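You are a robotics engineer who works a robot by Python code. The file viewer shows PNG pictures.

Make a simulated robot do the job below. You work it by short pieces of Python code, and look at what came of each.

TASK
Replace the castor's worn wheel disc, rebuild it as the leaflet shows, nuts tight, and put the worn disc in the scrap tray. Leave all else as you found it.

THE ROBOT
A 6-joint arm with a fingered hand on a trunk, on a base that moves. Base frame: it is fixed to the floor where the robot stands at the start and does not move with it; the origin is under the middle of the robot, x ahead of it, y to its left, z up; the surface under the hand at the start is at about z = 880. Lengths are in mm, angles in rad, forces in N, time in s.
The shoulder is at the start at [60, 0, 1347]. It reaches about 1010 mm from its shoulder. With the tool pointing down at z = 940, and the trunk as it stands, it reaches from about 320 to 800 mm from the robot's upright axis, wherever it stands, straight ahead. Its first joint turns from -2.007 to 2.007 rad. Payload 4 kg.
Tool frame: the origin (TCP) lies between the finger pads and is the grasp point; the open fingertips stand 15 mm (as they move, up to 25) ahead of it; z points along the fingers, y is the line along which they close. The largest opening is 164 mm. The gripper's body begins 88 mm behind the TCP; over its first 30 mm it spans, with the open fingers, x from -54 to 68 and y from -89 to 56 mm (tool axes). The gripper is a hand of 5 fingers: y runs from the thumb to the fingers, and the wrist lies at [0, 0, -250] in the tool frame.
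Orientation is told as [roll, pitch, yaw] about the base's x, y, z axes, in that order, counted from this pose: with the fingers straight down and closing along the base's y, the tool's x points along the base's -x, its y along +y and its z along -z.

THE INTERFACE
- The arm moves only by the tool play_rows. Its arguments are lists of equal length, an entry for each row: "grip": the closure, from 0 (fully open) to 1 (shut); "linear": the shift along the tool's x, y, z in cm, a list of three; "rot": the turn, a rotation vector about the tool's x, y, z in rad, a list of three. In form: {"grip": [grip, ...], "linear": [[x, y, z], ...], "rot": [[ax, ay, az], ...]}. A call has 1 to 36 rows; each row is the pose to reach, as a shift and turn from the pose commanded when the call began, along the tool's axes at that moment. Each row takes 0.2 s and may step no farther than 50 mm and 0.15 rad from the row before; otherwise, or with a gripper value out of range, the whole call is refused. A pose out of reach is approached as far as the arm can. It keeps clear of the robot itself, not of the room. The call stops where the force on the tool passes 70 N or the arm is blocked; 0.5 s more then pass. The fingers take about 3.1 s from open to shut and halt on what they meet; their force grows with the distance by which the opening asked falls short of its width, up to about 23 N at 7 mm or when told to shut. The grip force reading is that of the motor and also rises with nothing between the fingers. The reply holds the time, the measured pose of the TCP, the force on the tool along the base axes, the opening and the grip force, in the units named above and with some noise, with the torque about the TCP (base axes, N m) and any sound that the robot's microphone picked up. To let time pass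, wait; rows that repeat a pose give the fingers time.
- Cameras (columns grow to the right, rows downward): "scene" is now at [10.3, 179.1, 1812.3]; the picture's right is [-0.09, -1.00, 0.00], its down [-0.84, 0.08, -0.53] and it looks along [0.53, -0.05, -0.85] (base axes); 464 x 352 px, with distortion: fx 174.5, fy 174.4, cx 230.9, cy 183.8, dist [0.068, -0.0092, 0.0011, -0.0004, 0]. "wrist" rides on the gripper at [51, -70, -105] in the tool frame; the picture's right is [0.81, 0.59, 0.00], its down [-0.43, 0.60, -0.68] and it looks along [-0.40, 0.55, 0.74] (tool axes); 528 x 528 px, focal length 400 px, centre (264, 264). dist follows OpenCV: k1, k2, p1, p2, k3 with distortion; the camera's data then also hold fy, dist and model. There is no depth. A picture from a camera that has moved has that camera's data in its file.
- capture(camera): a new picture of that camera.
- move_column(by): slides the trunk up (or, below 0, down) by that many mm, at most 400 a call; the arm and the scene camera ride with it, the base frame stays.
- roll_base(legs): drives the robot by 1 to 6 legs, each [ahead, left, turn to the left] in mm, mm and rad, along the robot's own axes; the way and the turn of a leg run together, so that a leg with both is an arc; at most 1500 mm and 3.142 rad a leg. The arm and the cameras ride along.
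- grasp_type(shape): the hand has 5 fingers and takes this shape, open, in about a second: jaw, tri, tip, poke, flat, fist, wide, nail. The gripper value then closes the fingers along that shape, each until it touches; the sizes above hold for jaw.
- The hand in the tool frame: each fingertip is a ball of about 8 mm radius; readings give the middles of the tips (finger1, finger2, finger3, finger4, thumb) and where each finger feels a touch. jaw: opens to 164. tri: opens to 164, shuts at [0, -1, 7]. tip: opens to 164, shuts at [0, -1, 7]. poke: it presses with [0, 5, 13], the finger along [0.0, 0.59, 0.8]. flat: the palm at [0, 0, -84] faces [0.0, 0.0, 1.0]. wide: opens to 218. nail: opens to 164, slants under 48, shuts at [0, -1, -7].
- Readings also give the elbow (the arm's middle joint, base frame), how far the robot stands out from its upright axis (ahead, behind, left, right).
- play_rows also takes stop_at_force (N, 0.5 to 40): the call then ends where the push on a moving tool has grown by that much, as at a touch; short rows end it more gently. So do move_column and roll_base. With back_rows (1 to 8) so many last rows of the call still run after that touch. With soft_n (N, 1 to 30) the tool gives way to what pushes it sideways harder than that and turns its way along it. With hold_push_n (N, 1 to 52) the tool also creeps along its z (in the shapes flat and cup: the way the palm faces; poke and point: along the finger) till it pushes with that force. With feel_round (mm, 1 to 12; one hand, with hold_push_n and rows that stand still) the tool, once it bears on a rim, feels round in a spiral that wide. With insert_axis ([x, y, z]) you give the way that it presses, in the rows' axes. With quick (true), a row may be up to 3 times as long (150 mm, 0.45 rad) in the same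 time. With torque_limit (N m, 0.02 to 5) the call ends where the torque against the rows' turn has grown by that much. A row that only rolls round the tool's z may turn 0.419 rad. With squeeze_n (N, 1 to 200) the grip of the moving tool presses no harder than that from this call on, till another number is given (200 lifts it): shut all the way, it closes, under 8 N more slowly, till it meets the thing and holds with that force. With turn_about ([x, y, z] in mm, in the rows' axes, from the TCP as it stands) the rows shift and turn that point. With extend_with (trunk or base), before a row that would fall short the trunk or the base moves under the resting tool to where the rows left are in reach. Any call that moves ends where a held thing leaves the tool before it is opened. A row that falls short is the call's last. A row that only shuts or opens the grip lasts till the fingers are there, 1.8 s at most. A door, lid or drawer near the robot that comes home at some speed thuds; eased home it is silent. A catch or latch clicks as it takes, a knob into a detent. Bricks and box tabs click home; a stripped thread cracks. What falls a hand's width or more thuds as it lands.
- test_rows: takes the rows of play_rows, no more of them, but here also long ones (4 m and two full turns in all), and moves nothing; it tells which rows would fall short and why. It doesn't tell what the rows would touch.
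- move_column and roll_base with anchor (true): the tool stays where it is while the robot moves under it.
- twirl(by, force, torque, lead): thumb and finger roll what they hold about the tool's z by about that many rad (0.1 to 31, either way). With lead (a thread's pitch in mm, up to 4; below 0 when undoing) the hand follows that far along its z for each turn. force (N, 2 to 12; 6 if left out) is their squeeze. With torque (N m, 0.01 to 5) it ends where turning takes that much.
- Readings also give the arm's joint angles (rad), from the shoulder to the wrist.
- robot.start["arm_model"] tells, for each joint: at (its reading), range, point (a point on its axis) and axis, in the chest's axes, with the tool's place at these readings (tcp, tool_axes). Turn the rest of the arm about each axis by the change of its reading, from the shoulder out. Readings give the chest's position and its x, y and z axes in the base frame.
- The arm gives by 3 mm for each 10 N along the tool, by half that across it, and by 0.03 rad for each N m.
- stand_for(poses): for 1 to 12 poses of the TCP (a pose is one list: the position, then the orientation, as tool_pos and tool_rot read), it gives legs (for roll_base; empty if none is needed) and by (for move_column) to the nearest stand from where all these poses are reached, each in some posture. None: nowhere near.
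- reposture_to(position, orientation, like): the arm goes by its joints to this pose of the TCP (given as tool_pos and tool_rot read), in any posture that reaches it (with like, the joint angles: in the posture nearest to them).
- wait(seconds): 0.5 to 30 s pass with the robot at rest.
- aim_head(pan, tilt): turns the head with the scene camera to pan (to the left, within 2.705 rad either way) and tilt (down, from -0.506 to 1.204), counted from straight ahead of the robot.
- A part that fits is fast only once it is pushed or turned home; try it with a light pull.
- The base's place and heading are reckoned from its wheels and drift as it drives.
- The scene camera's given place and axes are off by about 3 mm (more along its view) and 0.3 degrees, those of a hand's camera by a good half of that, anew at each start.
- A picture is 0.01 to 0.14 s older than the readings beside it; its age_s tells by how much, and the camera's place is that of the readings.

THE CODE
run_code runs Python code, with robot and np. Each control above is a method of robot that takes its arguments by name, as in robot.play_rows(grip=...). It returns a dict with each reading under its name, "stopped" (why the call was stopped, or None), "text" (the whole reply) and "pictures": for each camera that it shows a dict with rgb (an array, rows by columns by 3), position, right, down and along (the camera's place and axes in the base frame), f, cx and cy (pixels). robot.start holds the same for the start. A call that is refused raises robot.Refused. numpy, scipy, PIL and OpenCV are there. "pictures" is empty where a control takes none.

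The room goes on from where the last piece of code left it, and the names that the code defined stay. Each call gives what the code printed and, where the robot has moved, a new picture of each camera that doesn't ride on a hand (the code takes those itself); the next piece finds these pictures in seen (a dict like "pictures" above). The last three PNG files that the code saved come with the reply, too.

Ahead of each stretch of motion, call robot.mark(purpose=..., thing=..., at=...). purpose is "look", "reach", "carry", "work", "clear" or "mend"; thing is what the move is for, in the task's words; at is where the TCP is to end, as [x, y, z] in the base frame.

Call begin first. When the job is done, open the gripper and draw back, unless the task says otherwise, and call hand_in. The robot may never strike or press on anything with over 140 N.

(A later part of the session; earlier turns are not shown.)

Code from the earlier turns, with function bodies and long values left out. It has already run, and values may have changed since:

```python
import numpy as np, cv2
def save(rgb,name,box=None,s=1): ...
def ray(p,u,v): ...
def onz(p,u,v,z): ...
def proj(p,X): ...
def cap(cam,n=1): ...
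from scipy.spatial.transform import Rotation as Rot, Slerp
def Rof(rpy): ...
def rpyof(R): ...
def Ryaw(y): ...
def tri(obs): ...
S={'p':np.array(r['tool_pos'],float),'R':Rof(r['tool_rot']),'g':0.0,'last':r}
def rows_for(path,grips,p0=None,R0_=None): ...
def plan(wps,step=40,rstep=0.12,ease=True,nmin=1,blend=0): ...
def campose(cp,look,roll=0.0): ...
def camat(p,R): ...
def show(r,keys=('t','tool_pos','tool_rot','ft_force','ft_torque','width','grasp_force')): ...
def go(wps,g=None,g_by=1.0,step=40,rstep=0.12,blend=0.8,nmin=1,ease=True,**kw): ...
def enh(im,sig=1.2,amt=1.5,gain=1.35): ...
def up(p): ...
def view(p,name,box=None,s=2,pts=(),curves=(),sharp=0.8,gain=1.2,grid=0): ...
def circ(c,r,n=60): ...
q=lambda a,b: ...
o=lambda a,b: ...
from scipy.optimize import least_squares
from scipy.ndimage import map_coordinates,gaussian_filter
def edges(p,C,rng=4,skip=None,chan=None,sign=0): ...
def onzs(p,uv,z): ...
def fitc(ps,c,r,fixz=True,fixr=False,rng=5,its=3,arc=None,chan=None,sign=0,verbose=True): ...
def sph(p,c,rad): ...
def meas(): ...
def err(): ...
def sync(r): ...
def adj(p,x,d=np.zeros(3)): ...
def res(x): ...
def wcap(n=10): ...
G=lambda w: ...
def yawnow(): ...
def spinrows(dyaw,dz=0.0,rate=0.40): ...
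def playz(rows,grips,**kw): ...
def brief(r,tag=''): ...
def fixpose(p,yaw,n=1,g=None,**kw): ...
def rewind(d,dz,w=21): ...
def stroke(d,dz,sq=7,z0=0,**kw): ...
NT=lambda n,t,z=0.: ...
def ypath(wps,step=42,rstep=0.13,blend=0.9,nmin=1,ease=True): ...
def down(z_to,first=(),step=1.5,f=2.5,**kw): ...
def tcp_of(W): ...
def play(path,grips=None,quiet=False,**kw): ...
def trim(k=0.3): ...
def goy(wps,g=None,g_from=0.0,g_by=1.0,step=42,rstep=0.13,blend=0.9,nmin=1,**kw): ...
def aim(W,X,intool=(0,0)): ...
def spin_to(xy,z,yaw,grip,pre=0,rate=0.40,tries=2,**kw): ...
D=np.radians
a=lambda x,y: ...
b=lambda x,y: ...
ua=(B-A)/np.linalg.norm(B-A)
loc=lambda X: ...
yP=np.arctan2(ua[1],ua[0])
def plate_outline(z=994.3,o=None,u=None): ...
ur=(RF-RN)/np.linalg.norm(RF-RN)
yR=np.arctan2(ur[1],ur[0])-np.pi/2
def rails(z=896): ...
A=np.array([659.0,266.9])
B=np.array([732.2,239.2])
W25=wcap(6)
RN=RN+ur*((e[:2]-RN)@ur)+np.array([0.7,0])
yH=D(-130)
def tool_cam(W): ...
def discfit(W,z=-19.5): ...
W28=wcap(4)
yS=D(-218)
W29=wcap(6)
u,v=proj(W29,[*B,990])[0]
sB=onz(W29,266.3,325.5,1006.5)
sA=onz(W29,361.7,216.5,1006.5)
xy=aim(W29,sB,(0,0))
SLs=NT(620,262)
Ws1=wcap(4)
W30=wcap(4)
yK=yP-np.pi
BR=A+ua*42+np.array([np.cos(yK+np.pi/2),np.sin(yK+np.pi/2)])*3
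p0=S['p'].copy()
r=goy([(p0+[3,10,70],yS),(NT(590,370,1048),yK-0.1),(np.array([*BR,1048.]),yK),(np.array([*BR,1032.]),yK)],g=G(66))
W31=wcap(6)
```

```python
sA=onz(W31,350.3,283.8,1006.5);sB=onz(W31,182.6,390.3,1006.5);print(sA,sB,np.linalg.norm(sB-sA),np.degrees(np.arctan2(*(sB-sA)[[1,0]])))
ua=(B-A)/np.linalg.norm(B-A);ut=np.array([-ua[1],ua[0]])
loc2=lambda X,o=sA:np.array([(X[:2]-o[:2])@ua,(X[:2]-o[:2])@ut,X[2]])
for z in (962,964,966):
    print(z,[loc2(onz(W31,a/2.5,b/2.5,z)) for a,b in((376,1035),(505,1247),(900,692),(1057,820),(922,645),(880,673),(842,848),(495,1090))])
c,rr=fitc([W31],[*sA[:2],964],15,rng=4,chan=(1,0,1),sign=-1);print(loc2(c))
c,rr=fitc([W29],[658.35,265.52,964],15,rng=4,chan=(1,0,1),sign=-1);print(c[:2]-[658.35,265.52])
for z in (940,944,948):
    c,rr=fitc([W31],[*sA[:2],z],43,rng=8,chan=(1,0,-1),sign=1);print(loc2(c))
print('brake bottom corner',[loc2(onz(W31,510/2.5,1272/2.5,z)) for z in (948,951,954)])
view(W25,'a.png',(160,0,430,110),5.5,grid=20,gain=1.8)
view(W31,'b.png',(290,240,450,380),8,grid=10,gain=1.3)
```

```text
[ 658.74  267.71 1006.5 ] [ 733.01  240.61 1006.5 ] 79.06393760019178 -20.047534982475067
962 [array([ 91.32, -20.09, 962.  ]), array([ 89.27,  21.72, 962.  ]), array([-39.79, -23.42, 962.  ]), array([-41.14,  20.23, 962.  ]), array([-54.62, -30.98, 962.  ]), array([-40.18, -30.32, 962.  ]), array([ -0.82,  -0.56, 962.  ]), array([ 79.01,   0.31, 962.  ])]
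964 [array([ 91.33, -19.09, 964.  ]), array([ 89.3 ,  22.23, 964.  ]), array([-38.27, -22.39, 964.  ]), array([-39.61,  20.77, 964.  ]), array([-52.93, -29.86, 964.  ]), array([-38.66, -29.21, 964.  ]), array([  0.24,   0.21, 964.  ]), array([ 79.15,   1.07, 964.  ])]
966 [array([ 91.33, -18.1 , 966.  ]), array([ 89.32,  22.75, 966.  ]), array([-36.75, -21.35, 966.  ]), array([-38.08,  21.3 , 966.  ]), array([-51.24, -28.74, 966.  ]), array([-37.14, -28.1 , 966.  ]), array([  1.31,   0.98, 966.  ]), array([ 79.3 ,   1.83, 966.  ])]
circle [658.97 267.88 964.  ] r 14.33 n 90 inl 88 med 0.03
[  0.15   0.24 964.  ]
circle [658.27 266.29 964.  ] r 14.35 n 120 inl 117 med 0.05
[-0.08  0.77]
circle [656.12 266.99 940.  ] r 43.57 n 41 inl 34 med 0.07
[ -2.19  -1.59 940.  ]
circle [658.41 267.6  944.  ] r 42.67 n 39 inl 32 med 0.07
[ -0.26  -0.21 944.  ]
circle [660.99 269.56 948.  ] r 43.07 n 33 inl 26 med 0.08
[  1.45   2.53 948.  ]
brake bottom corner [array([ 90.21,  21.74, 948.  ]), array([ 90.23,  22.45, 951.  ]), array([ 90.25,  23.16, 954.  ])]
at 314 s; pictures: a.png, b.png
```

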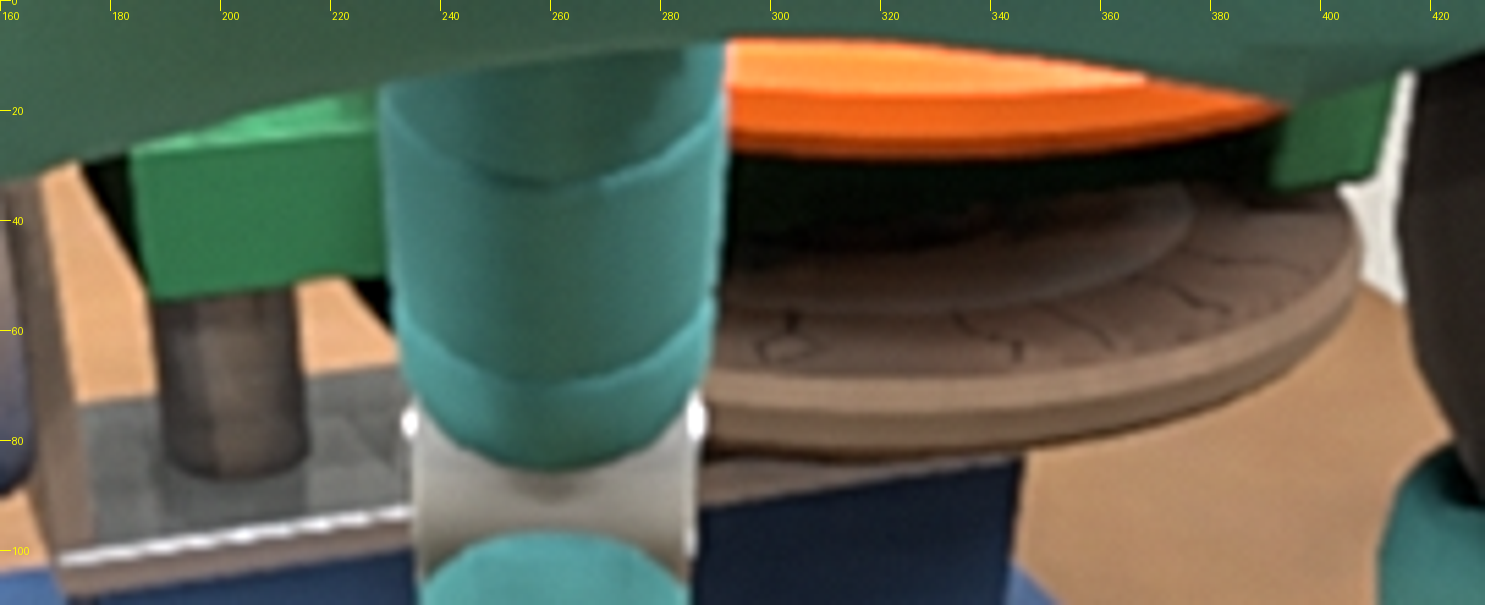

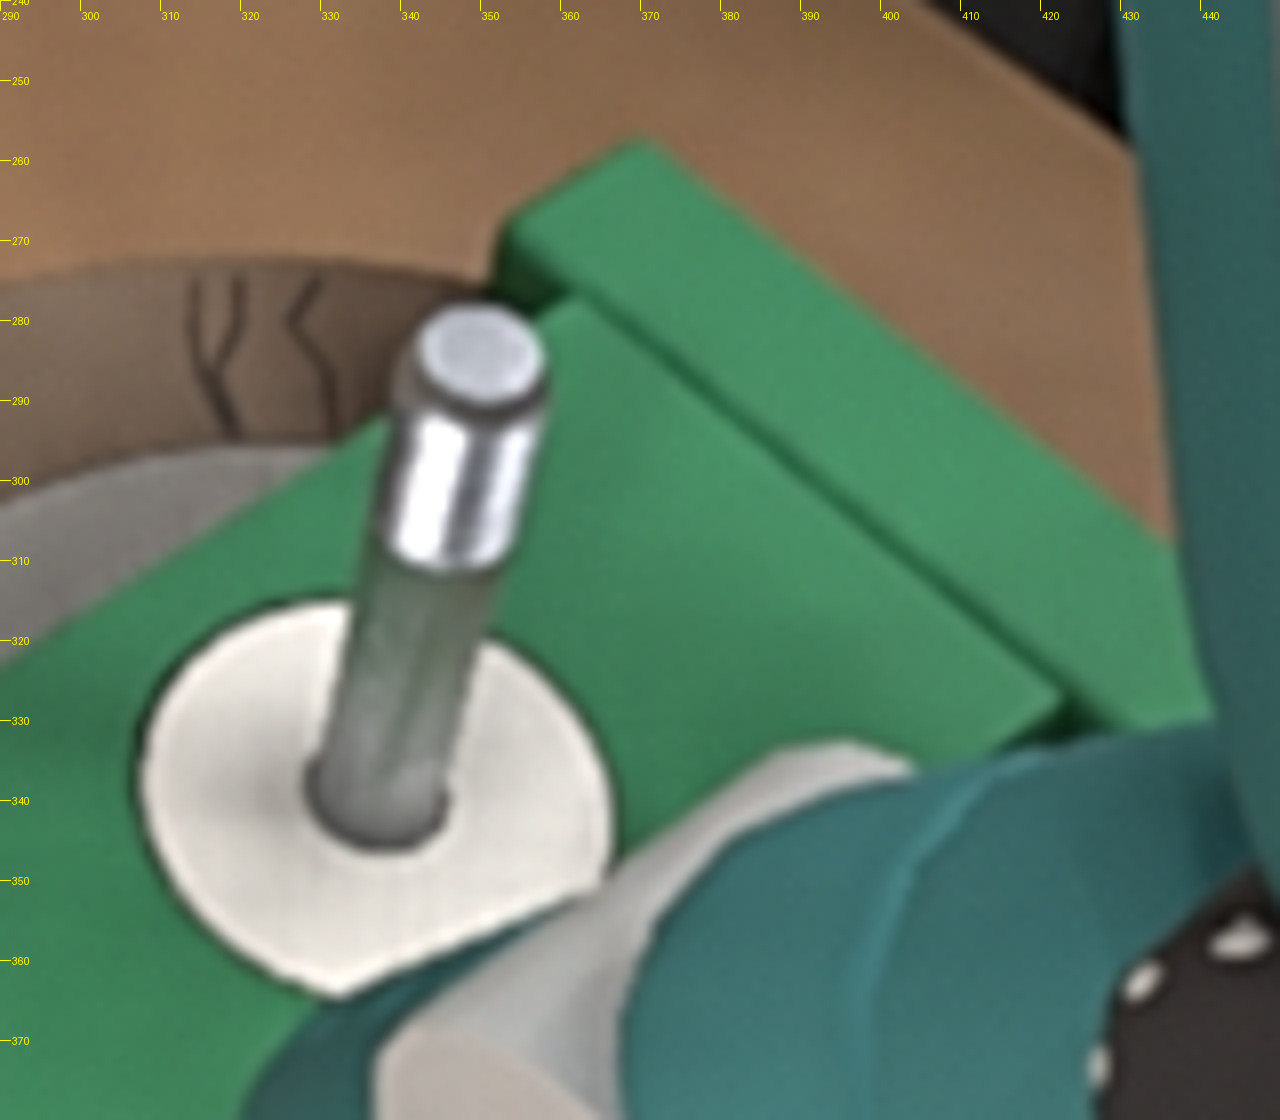

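```python
yK=D(-194.3)
g_=sA[:2]+ua*3-ut*2.4
xy=aim(W31,g_);print(xy)
robot.mark(purpose='reach',thing='green brake',at=[xy[0],xy[1],965.5])
r=goy([(np.array([*xy,1026.]),yK),(np.array([*xy,1005.]),yK)],g=G(64),step=22)
r=play([(np.array([*xy,z]),S['R']) for z in (998,990,982,975,970,967.5,966)],stop_at_force=2.5)
assert not r['stopped']
W32=wcap(4)
r=playz([(0,0)]*3,[1.0]*3,squeeze_n=10);brief(r);print(r['fingertips'])
Wk0=wcap(4);BRgrip=(S['p'].copy(),S['R'].copy())
view(Wk0,'a.png',None,2,grid=50,gain=1.3)
robot.mark(purpose='carry',thing='green brake',at=[xy[0],xy[1],1034])
r=play([(S['p']+[0,0,dz],S['R']) for dz in (1.5,4,8,13,18,24)],1.0,stop_at_force=7);print(r['fingertips'])
Wk1=wcap(4);view(Wk1,'b.png',None,2,grid=50,gain=1.3)
```

```text
[661.44 264.9 ]
cmd [ 661.44  264.9  1005.  ] t 315.1 p [659.7, 264.0, 1004.8] rot [0.005, -0.003, 2.895] F [-0.3, 0.4, 0.7] T [0.02, -0.01, 0.02] w 63.8 gf 0.1  []
cmd [661.44 264.9  966.  ] t 317.2 p [661.2, 263.9, 966.0] rot [0.005, -0.003, 2.894] F [-0.9, -0.3, 0.4] T [-0.05, -0.01, 0.02] w 63.8 gf 0.0  []
 t 318.9 p [661.1, 264.1, 965.5] rot [0.005, -0.001, 2.894] F [-0.9, -2.0, 0.4] T [-0.01, -0.03, -0.03] w 43.6 gf 9.7  ['touch: [-, [17.7, 18.9, 5.8], [-14.2, 14.3, 6.4], -, [-0.9, -25.2, 6.5]]']
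[[104.1, -33.3, -4.1], [15.6, 25.7, 5.7], [-15.1, 21.3, 5.9], [-105.0, -33.8, -3.9], [0.3, -31.1, 5.9]]
cmd [661.44 264.9  985.4 ] t 320.9 p [659.3, 263.9, 985.4] rot [0.006, -0.004, 2.893] F [-0.2, -1.4, -0.8] T [-0.02, -0.01, -0.12] w 43.1 gf 9.6 stopped in row 6: the force on the tool changed by as much as was asked; the commanded pose now lies on the row's line, as far along as the tool got ['touch: [-, [17.0, 19.3, 7.7], [-14.1, 14.0, 5.5], -, [-1.6, -25.9, 7.1]]']
[[89.0, -28.1, 5.3], [15.5, 23.8, 7.5], [-15.1, 21.3, 5.9], [-89.0, -29.5, 5.5], [0.2, -31.3, 7.2]]
at 321 s; pictures: scene, a.png, b.png
```

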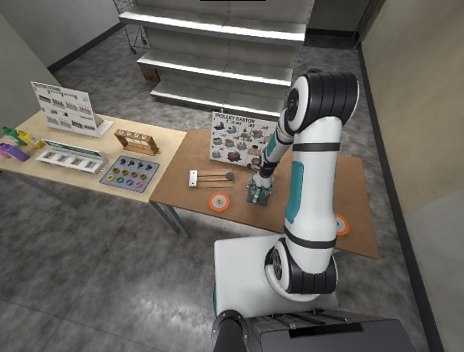

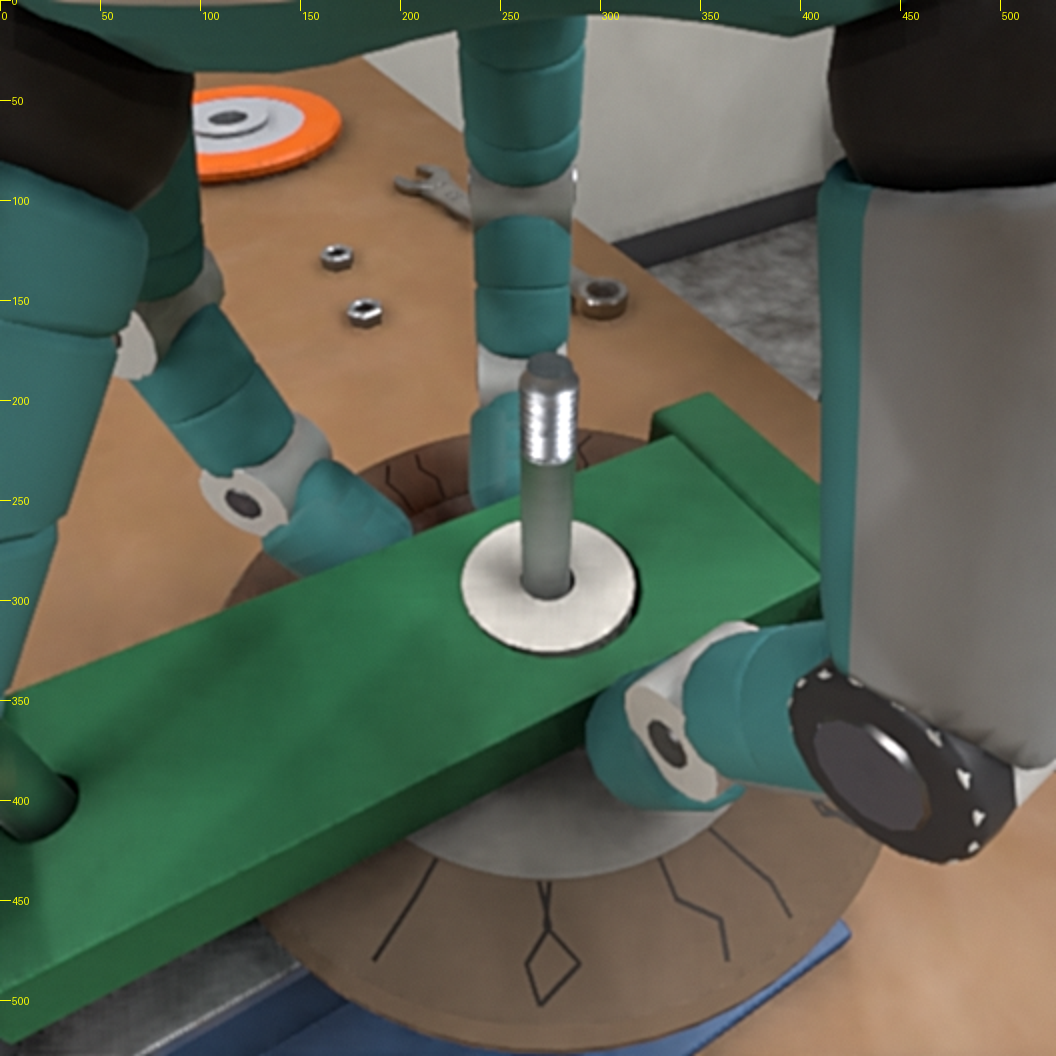

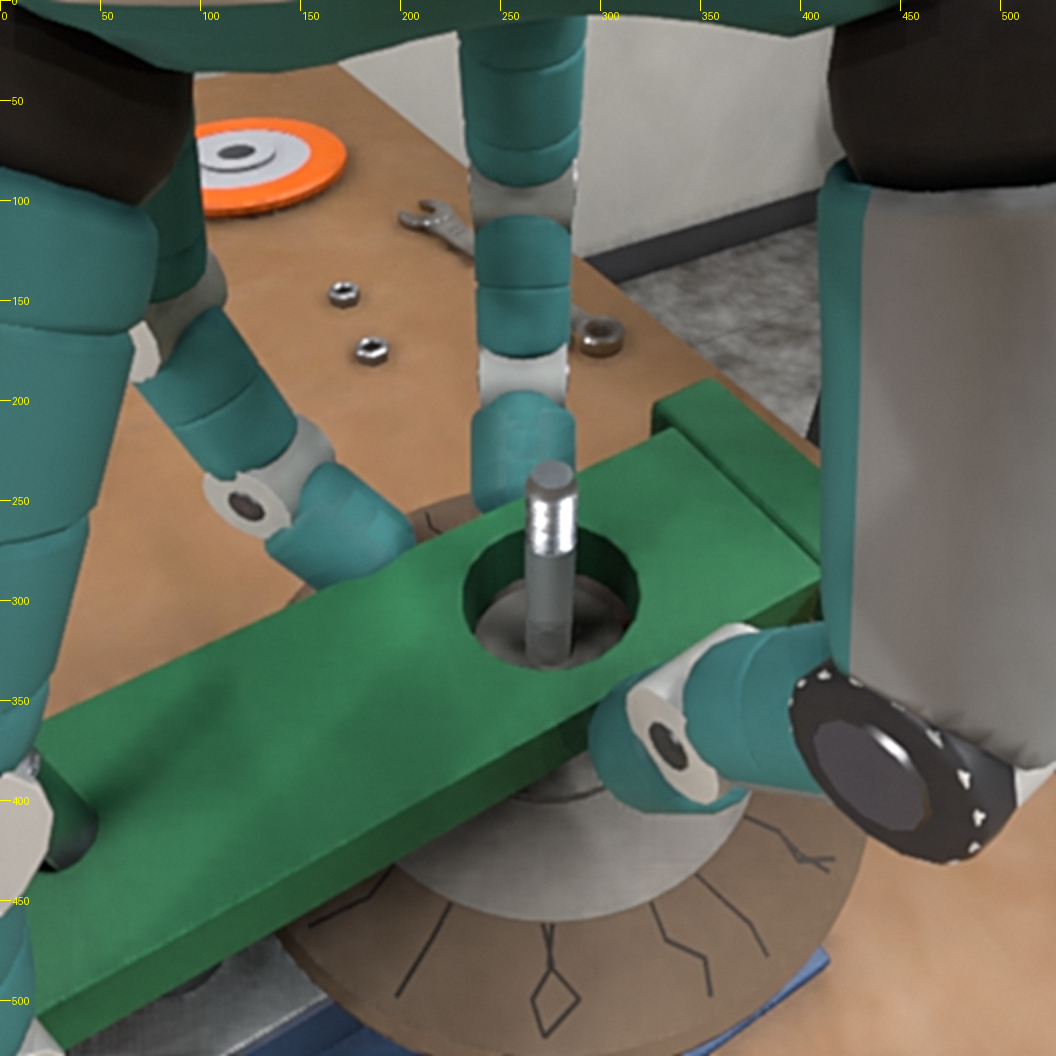

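```python
def barfit(W,x0=None,draw=None):
    """pose of the brake's top face from its long edges and big hole: x,y,z of the hole centre, yaw, pitch, roll"""
    def model(x):
        R=Rot.from_euler('ZYX',[x[3],x[4],x[5]]).as_matrix();return R,x[:3]
    x=np.array(x0,float)
    for it,rng in enumerate((14,8,4,2.5)):
        R,o=model(x);E=[]
        for side in (-21,21):
            s=np.linspace(-30,80,45);P=o+np.stack([s,0*s+side,0*s],1)@R.T;uv=proj(W,P)
            t=uv[-1]-uv[0];t/=np.linalg.norm(t);n_=np.array([t[1],-t[0]]);cen=proj(W,o)[0]
            if (uv[15]-cen)@n_<0:n_=-n_
            ss=np.arange(-rng,rng+.01,.25);pts=[]
            for q in uv:
                xy_=q+ss[:,None]*n_-.5
                if xy_.min()<1 or xy_.max()>526: continue
                pr=np.stack([map_coordinates(W['rgb'][...,k],[xy_[:,1],xy_[:,0]],order=1) for k in range(3)],1)
                gr=gaussian_filter(pr[:,1]-0.5*pr[:,0]-0.5*pr[:,2]+0.15*pr[:,1],2,mode='nearest');g=-np.gradient(gr)*4;j=np.argmax(g)
                if 0<j<len(ss)-1 and g[j]>2: pts.append(q+ss[j]*n_)
            E.append(np.array(pts))
        Cc=o+circ([0,0,0],15,80)@R.T;E.append(edges(W,Cc,min(rng,8),None,(-.5,1.15,-.5),1))
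        def res(x):
            R,o=model(x);out=[]
            for k,e in enumerate(E):
                if not len(e): continue
                d=((e[:,0]-264)/W['f'])[:,None]*W['right']+((e[:,1]-264)/W['f'])[:,None]*W['down']+W['along']
                X=W['position']+d*(((o-W['position'])@R[:,2])/(d@R[:,2]))[:,None];L=(X-o)@R
                out.append(L[:,1]-(-BW,BW)[k] if k<2 else np.linalg.norm(L[:,:2],axis=1)-BH)
            out.append([x[5]/0.03*0.3])
            return np.concatenate(out)
        x=least_squares(res,x,loss='cauchy',f_scale=0.3,x_scale=[1,1,1,.01,.01,.01]).x
    e=res(x);print('bar',x[:3],'yaw,pitch,roll deg',np.degrees(x[3:]),'n',len(e),'inl',int((abs(e)<.4).sum()))
    if draw:
        R,o=model(x);s=np.linspace(-38,91,60)
        view(W,draw,None,2,gain=1.3,curves=[o+np.stack([s,0*s+BW,0*s],1)@R.T,o+np.stack([s,0*s-BW,0*s],1)@R.T,o+circ([0,0,0],BH)@R.T,o+circ([79,0,0],5,20)@R.T])
    return x
BW,BH=21.,14.8
x0=barfit(Wk0,[*A,963.5,D(-20.3),0,0],'a.png')
x1=barfit(Wk1,[*A,982.5,D(-20.3),0.08,0],'b.png')
```

```text
bar [660.73 269.3  968.11] yaw,pitch,roll deg [-20.44  -0.6    1.63] n 158 inl 135
bar [661.19 268.97 981.93] yaw,pitch,roll deg [-20.58   4.39  -0.89] n 159 inl 147
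at 321 s; pictures: a.png, b.png
```

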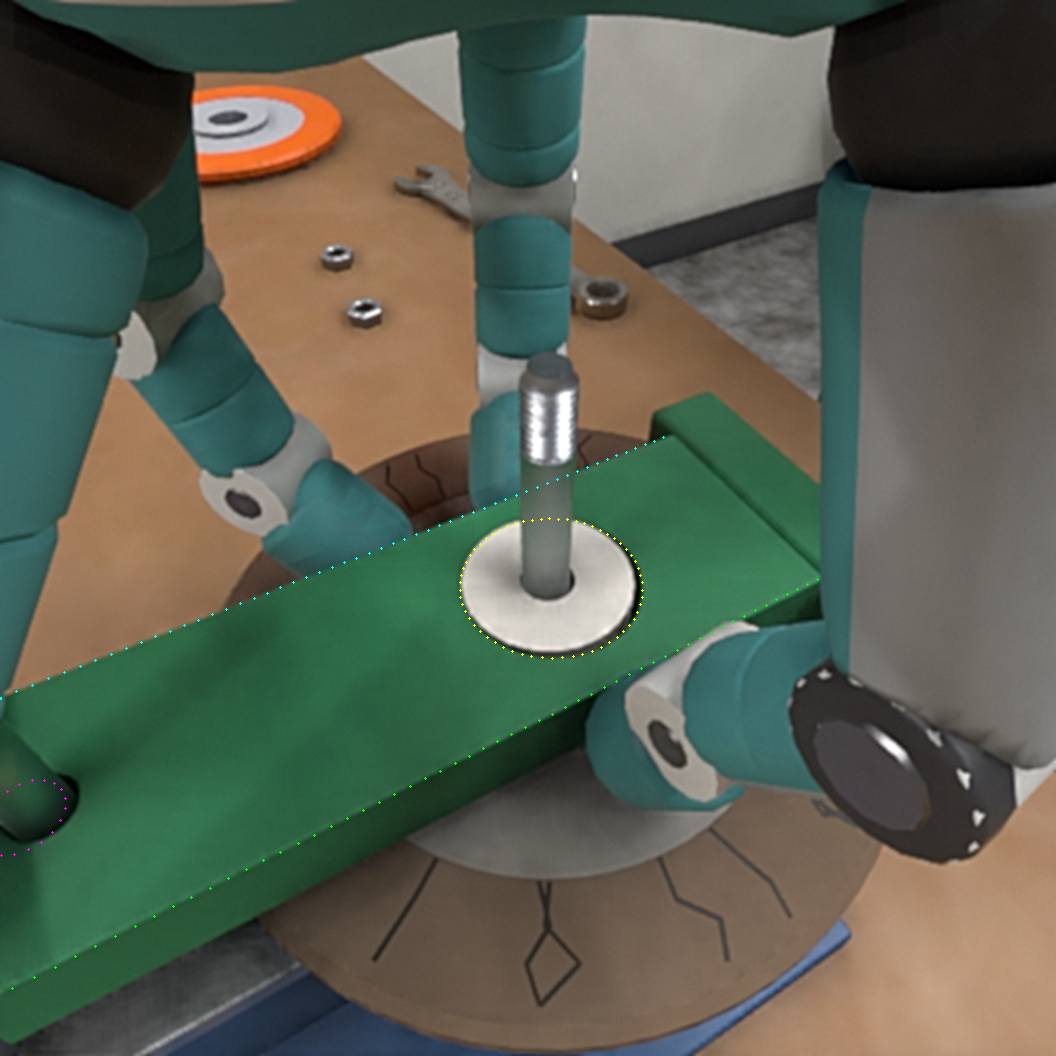

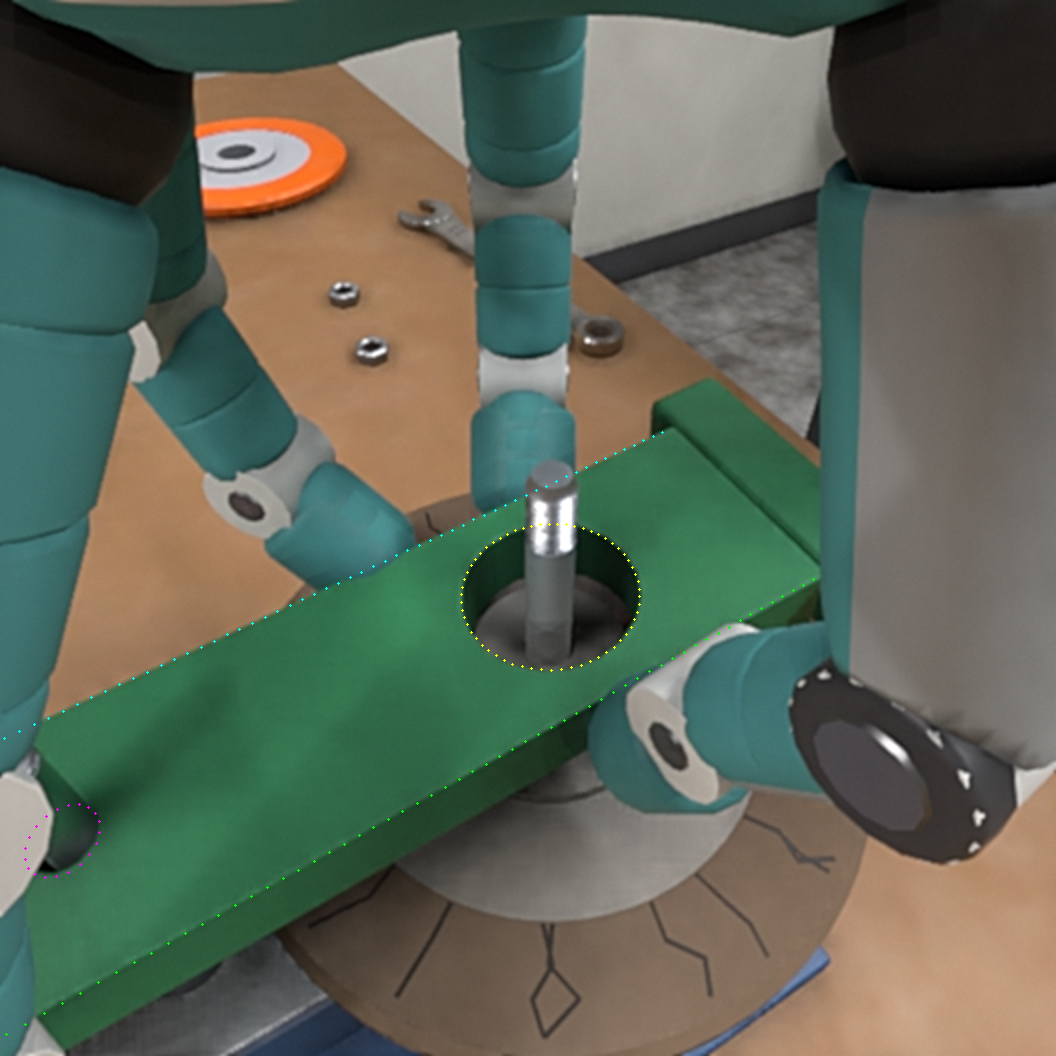

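```python
def rotpath(pivot,rv,dp,n,p0=None,R0_=None):
    p0=S['p'] if p0 is None else p0;Rr=S['R'] if R0_ is None else R0_;out=[]
    for i in range(1,n+1):
        Q=Rot.from_rotvec(np.array(rv)*i/n).as_matrix();out.append((pivot+Q@(p0-pivot)+np.array(dp)*i/n,Q@Rr))
    return out
UT=np.array([*ut,0]);UA=np.array([*ua,0])
robot.mark(purpose='mend',thing='green brake',at=S['p'].tolist())
piv=S['p']+[0,0,-9]
p1=rotpath(piv,[0,0,-0.016],[0,0,0],1);p2=rotpath(piv,-D(4.4)*UT,[0,0,0.5],4,*p1[-1])
r=play(p1*2+p2+p2[-1:]*2,1.0,squeeze_n=20);print(r['text'])
Wk2=wcap(4);x2=barfit(Wk2,[*A,982.5,D(-20.5),0.01,0],'b.png')
```

```text
cmd [660.8  265.15 985.87] t 322.5 p [659.0, 264.6, 983.6] rot [0.01, 0.076, 2.874] F [-0.3, -1.1, -0.9] T [-0.01, 0.04, -0.13] w 42.5 gf 19.8  ['touch: [-, [16.4, 17.4, 6.2], [-14.3, 15.5, 6.3], -, [-1.1, -26.0, 5.7]]']
t: 322.5
tool_pos: [659.0, 264.6, 983.6]
tool_rot: [0.01, 0.076, 2.874]
ft_force: [-0.3, -1.1, -0.9]
mean force: [-0.36, -0.94, -1.23]
ft_torque: [-0.01, 0.04, -0.13]
width: 42.5
grasp_force: 19.8
shape: tip
fingertips: [[88.7, -28.3, 5.1], [16.5, 22.2, 6.0], [-14.2, 20.1, 6.1], [-89.0, -29.5, 5.5], [0.3, -31.0, 6.0]]
touch: [-, [16.4, 17.4, 6.2], [-14.3, 15.5, 6.3], -, [-1.1, -26.0, 5.7]]
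joint angles: [0.068, 0.635, 0.0, 2.199, -0.106, 0.237, 1.873]
elbow: [481.8, 283.9, 1607.9]
joints allow a turn about the tool's z of: [1.047, -4.887]
trunk travel left (down, up): [-875.0, 115.0]
robot x, y, heading: [178.5, 297.9, -0.0]
stands out: [582.0, 339.0, 312.0, 313.0]
chest position: [182.1, 298.6, 1346.4]
chest axes: [[1.0, -0.001, -0.0014], [0.001, 1.0, -0.0006], [0.0014, 0.0006, 1.0]]
head pan, tilt: [-0.094, 1.012]
bar [660.37 270.28 984.24] yaw,pitch,roll deg [-21.28   0.88  -1.08] n 154 inl 141
at 323 s; pictures: scene, b.png
```

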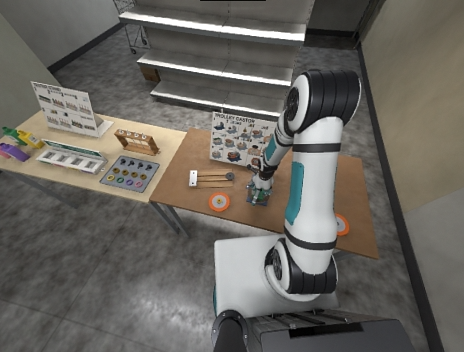

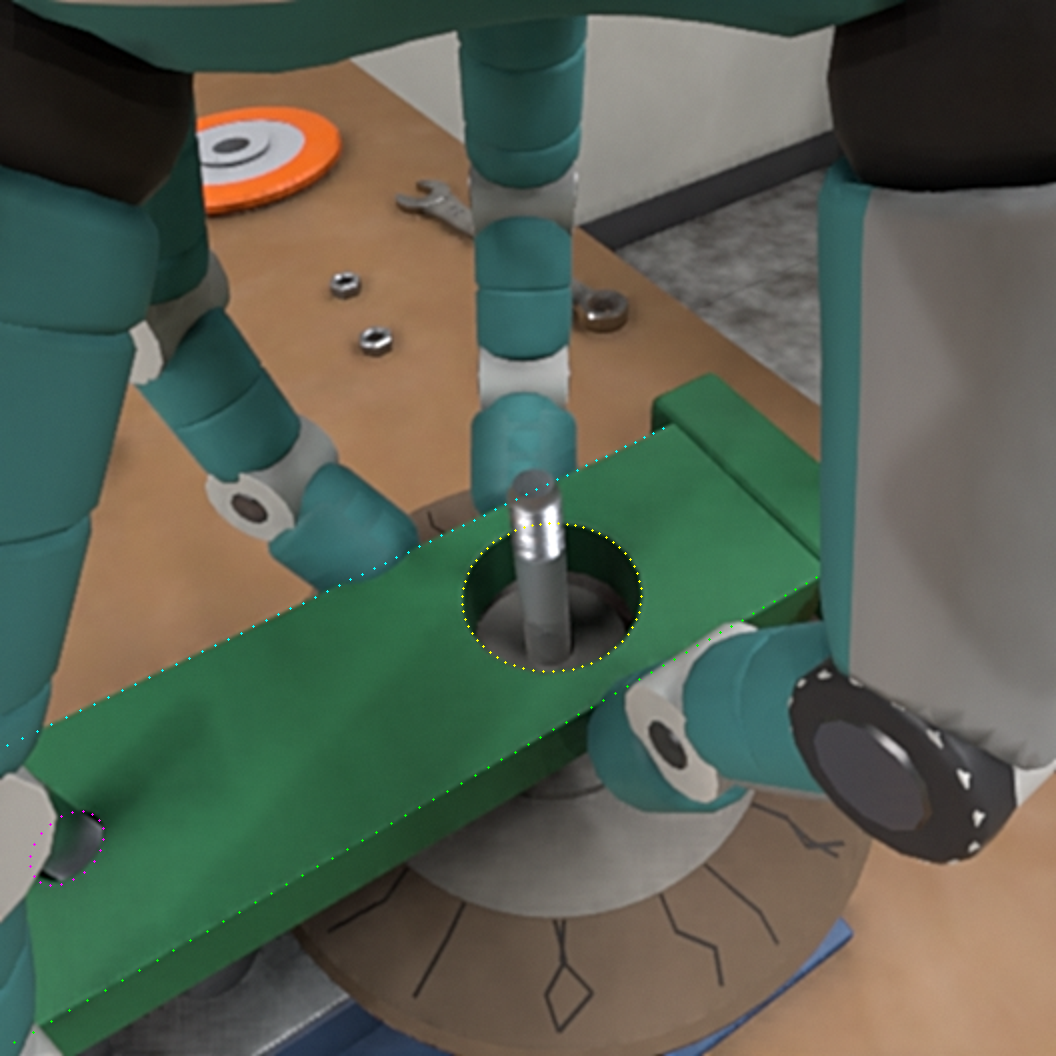

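```python
robot.mark(purpose='carry',thing='green brake',at=[660,264,1034])
p=S['p']-UT*1.2
r=play([(p,S['R']),(p+[0,0,1.5],S['R']),(p+[0,0,4],S['R']),(p+[0,0,7],S['R'])]+[(p+[0,0,7],S['R'])]*2,1.0,stop_at_force=4);print([l for l in r['text'].split('\n') if 'mean' in l])
Wk3=wcap(4);x3=barfit(Wk3,[*A,990.5,D(-21),0.01,0],'b.png')
```

```text
cmd [660.37 264.02 992.87] t 323.9 p [661.0, 262.6, 990.7] rot [0.011, 0.076, 2.878] F [0.6, -1.6, -0.7] T [-0.02, 0.0, -0.04] w 41.8 gf 20.1  ['touch: [-, [17.1, 18.1, 5.5], [-13.7, 14.8, 7.0], -, [-0.5, -25.6, 6.3]]']
['mean force: [-0.26, -0.42, -1.15]']
bar [661.24 268.19 989.69] yaw,pitch,roll deg [-20.31  -0.51  -0.33] n 161 inl 145
at 324 s; pictures: scene, b.png
```

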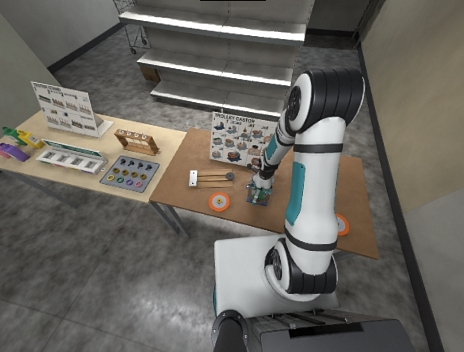

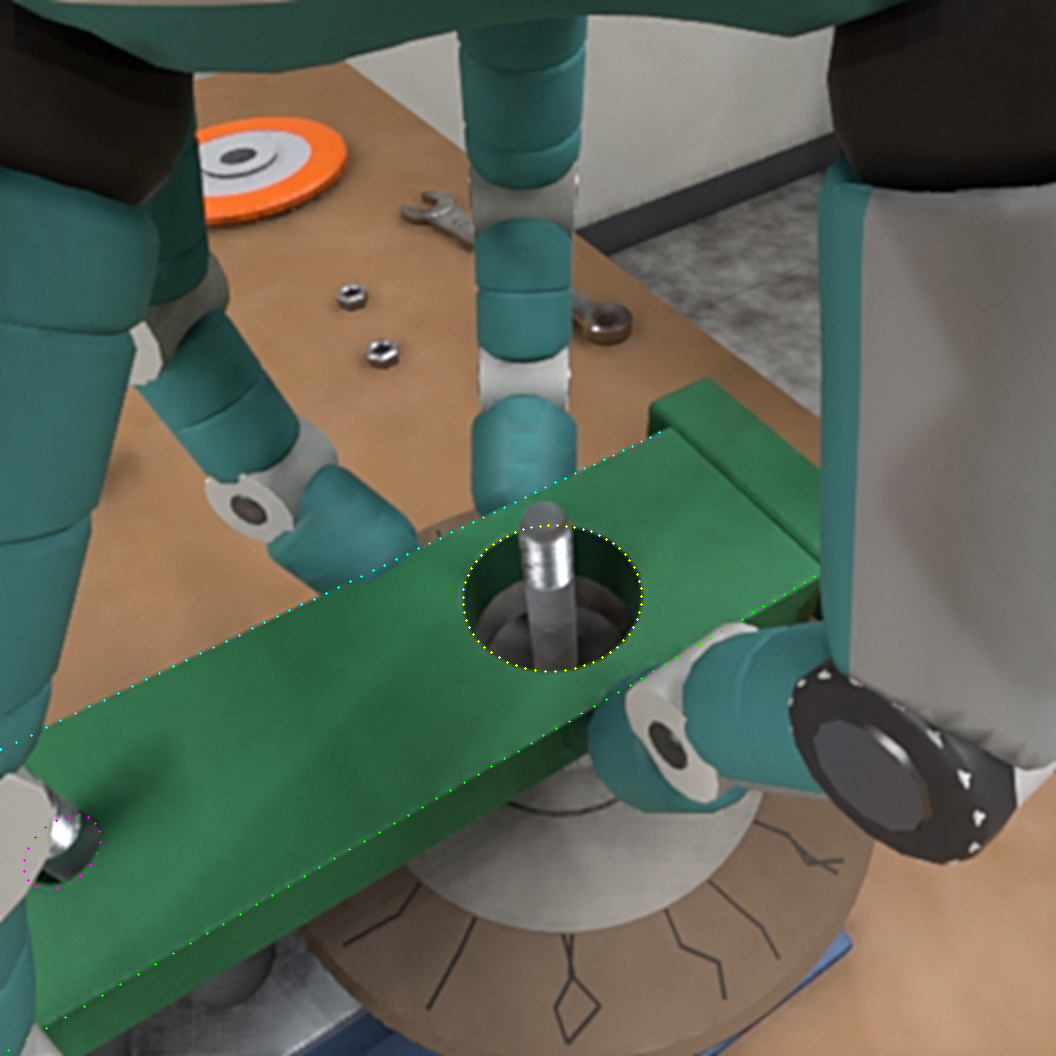

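```python
p=S['p']-UT*0.4
r=play([(p+[0,0,dz],S['R']) for dz in (2,5,10,15,20,25,30,35,41)],1.0,stop_at_force=5)
assert not r['stopped']
Wk4=wcap(4);x4=barfit(Wk4,[*A,1030,D(-20.5),0.0,0],'a.png')
pt,Rt=tcp_of(Wk4);relb=x4[:3]-pt;print('hole rel tcp',relb)
dy=yR-x4[3];Q=Rot.from_rotvec([0,0,dy]).as_matrix();Rk=Q@S['R']
cen_=RN+ur*143;wr=np.array([ur[1],-ur[0]]);holeA=cen_-wr*18
xy=holeA-(Q@relb)[:2];print(xy)
robot.mark(purpose='carry',thing='green brake',at=[xy[0],xy[1],914])
p0=S['p'].copy();Rh=Rot.from_rotvec([0,0,dy*0.6]).as_matrix()@S['R']
r=go([(p0+[12,35,8],S['R']),(np.array([765,450,1035.]),Rh),(np.array([*xy,985.]),Rk),(np.array([*xy,932.]),Rk)],step=36,blend=1.0)
Wk5=wcap(4);x5=barfit(Wk5,[*holeA,929,yR,0.0,0]);view(Wk5,'b.png',None,2,curves=[rails()])
```

```text
cmd [ 660.23  263.65 1033.87] t 326.2 p [660.5, 262.6, 1033.4] rot [0.011, 0.076, 2.88] F [0.4, 0.4, -1.7] T [-0.07, 0.01, 0.03] w 42.4 gf 19.9  ['touch: [-, [16.7, 17.3, 5.9], [-13.8, 13.8, 5.4], -, [0.8, -27.4, 6.1]]']
bar [ 659.7   269.03 1032.35] yaw,pitch,roll deg [-19.74  -0.33  -0.57] n 166 inl 152
hole rel tcp [ 0.71  6.68 -0.28]
[810.66 538.87]
cmd [810.66 538.87 932.  ] t 329.2 p [809.1, 538.8, 930.3] rot [0.006, 0.071, -3.111] F [-0.4, 0.6, -0.8] T [0.01, 0.0, 0.01] w 42.3 gf 19.8  ['touch: [-, [16.6, 17.1, 6.3], [-14.7, 13.9, 5.8], -, [-0.6, -27.5, 7.3]]']
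bar [807.83 546.1  929.38] yaw,pitch,roll deg [-2.95 -0.08 -0.16] n 170 inl 154
at 329 s; pictures: scene, a.png, b.png
```

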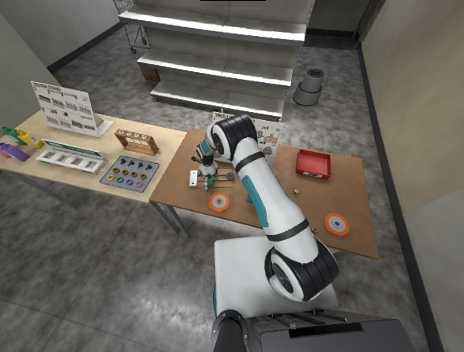

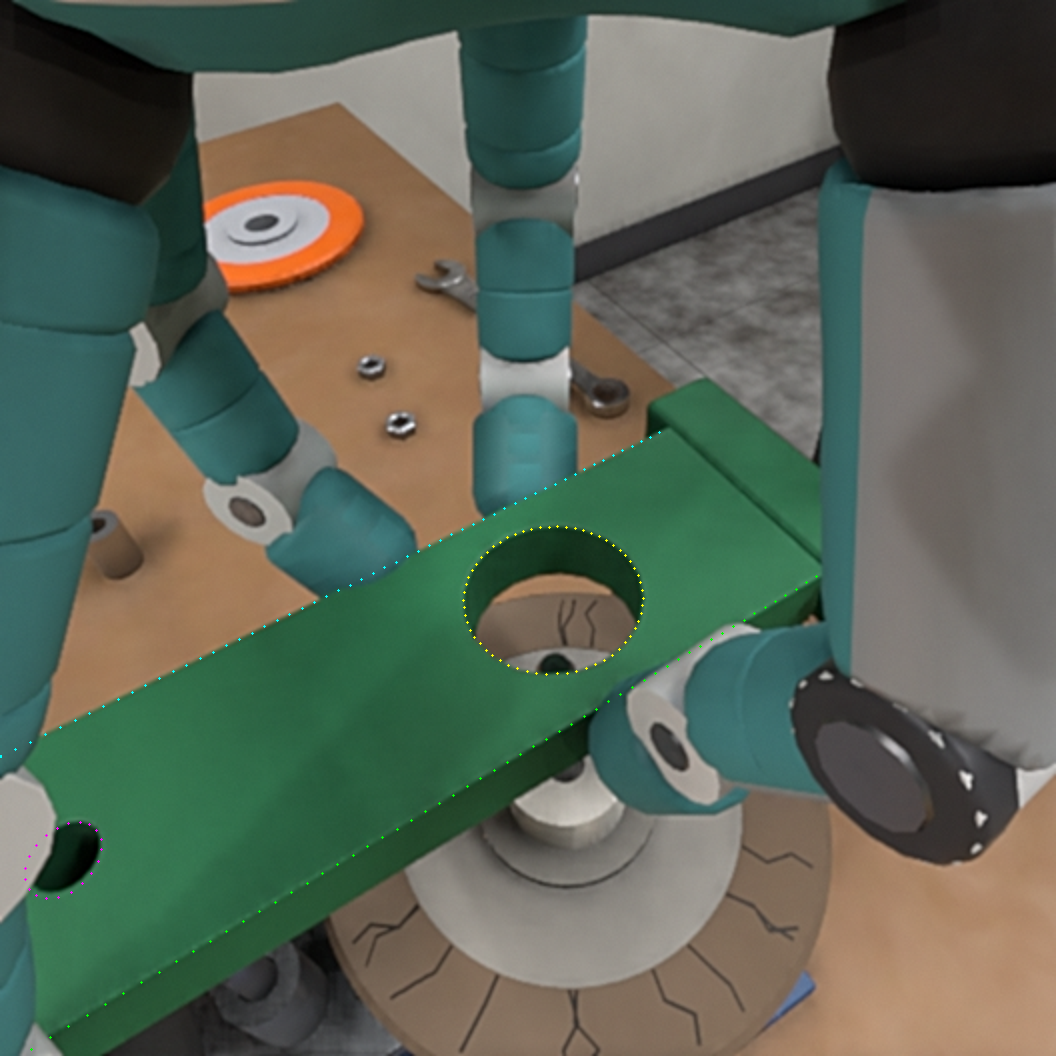

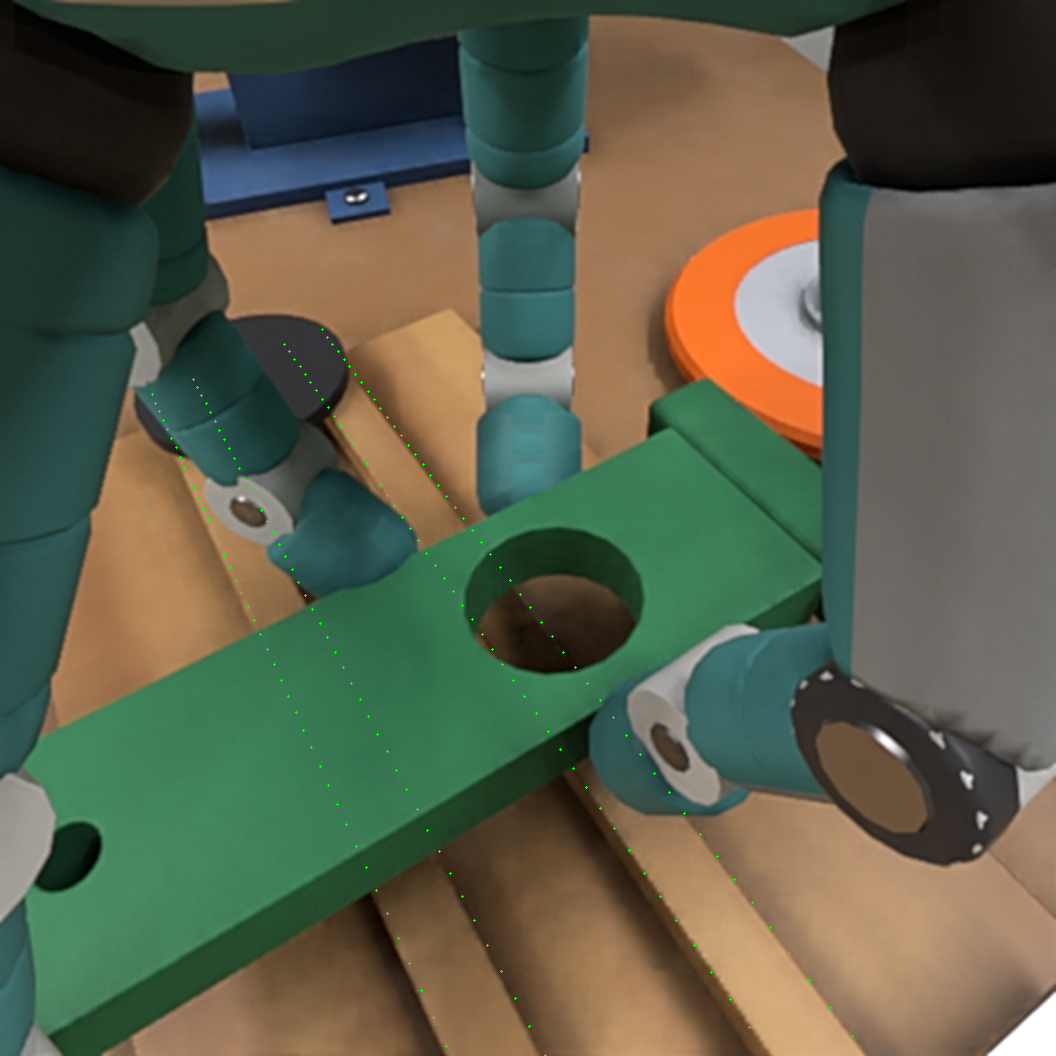

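```python
r=down(906,first=(926,921,917.5),step=1.2,f=2)
BRput=(S['p'].copy(),S['R'].copy())
robot.mark(purpose='clear',thing='green brake',at=[810,539,945])
r=play([(S['p'],S['R']),(S['p']+[0,0,8],S['R']),(S['p']+[0,0,30],S['R'])],G(64))
W33=wcap(4);BRx=barfit(W33,[*holeA,911,yR,0.0,0],'a.png')
robot.mark(purpose='reach',thing='white spacer',at=[A[0],A[1],1030])
p0=S['p'].copy()
r=go([(p0+[-8,-15,62],Ryaw(D(-172))),(np.array([730,400,1050.]),Ryaw(D(-150))),(np.array([*A,1050.]),Ryaw(yH)),(np.array([*A,1030.]),Ryaw(yH))],g=G(42),step=42,blend=0.9)
W34=wcap(6);view(W34,'b.png',None,2.5,grid=50,gain=1.2,pts=[[*A,1006.5],[*B,1006.5]],curves=[circ([*A,963.5],14),circ([*A,947.5],22)]);print(tcp_of(W34)[0],r['fingertips'])
```

```text
cmd [810.66 538.87 912.3 ] t 331.4 p [809.1, 538.7, 912.3] rot [0.008, 0.072, -3.113] F [0.6, -0.2, 0.3] T [0.02, -0.03, 0.0] w 42.7 gf 20.1 stopped in row 8: the force on the tool changed by as much as was asked; the commanded pose now lies on the row's line, as far along as the tool got ['touch: [-, [17.7, 16.7, 5.8], [-14.9, 14.6, 5.7], -, [-0.3, -26.8, 5.5]]']
cmd [810.66 538.87 942.3 ] t 333.5 p [808.4, 537.7, 942.2] rot [0.007, 0.071, -3.112] F [1.3, -0.5, 1.1] T [0.0, -0.02, -0.04] w 64.6 gf 0.0  []
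bar [807.78 544.14 910.25] yaw,pitch,roll deg [-3.05 -0.87 -0.94] n 158 inl 158
cmd [ 659.   266.9 1030. ] t 336.2 p [657.9, 266.0, 1031.0] rot [0.0, -0.003, -2.265] F [0.3, -0.3, -1.0] T [0.03, 0.03, -0.01] w 46.8 gf 10.5  []
[ 658.05  264.91 1028.68] [[109.7, -35.0, -8.3], [16.9, 23.8, 5.2], [-16.8, 23.9, 6.3], [-111.0, -36.1, -8.3], [0.7, -30.7, 6.1]]
at 336 s; pictures: scene, a.png, b.png
```

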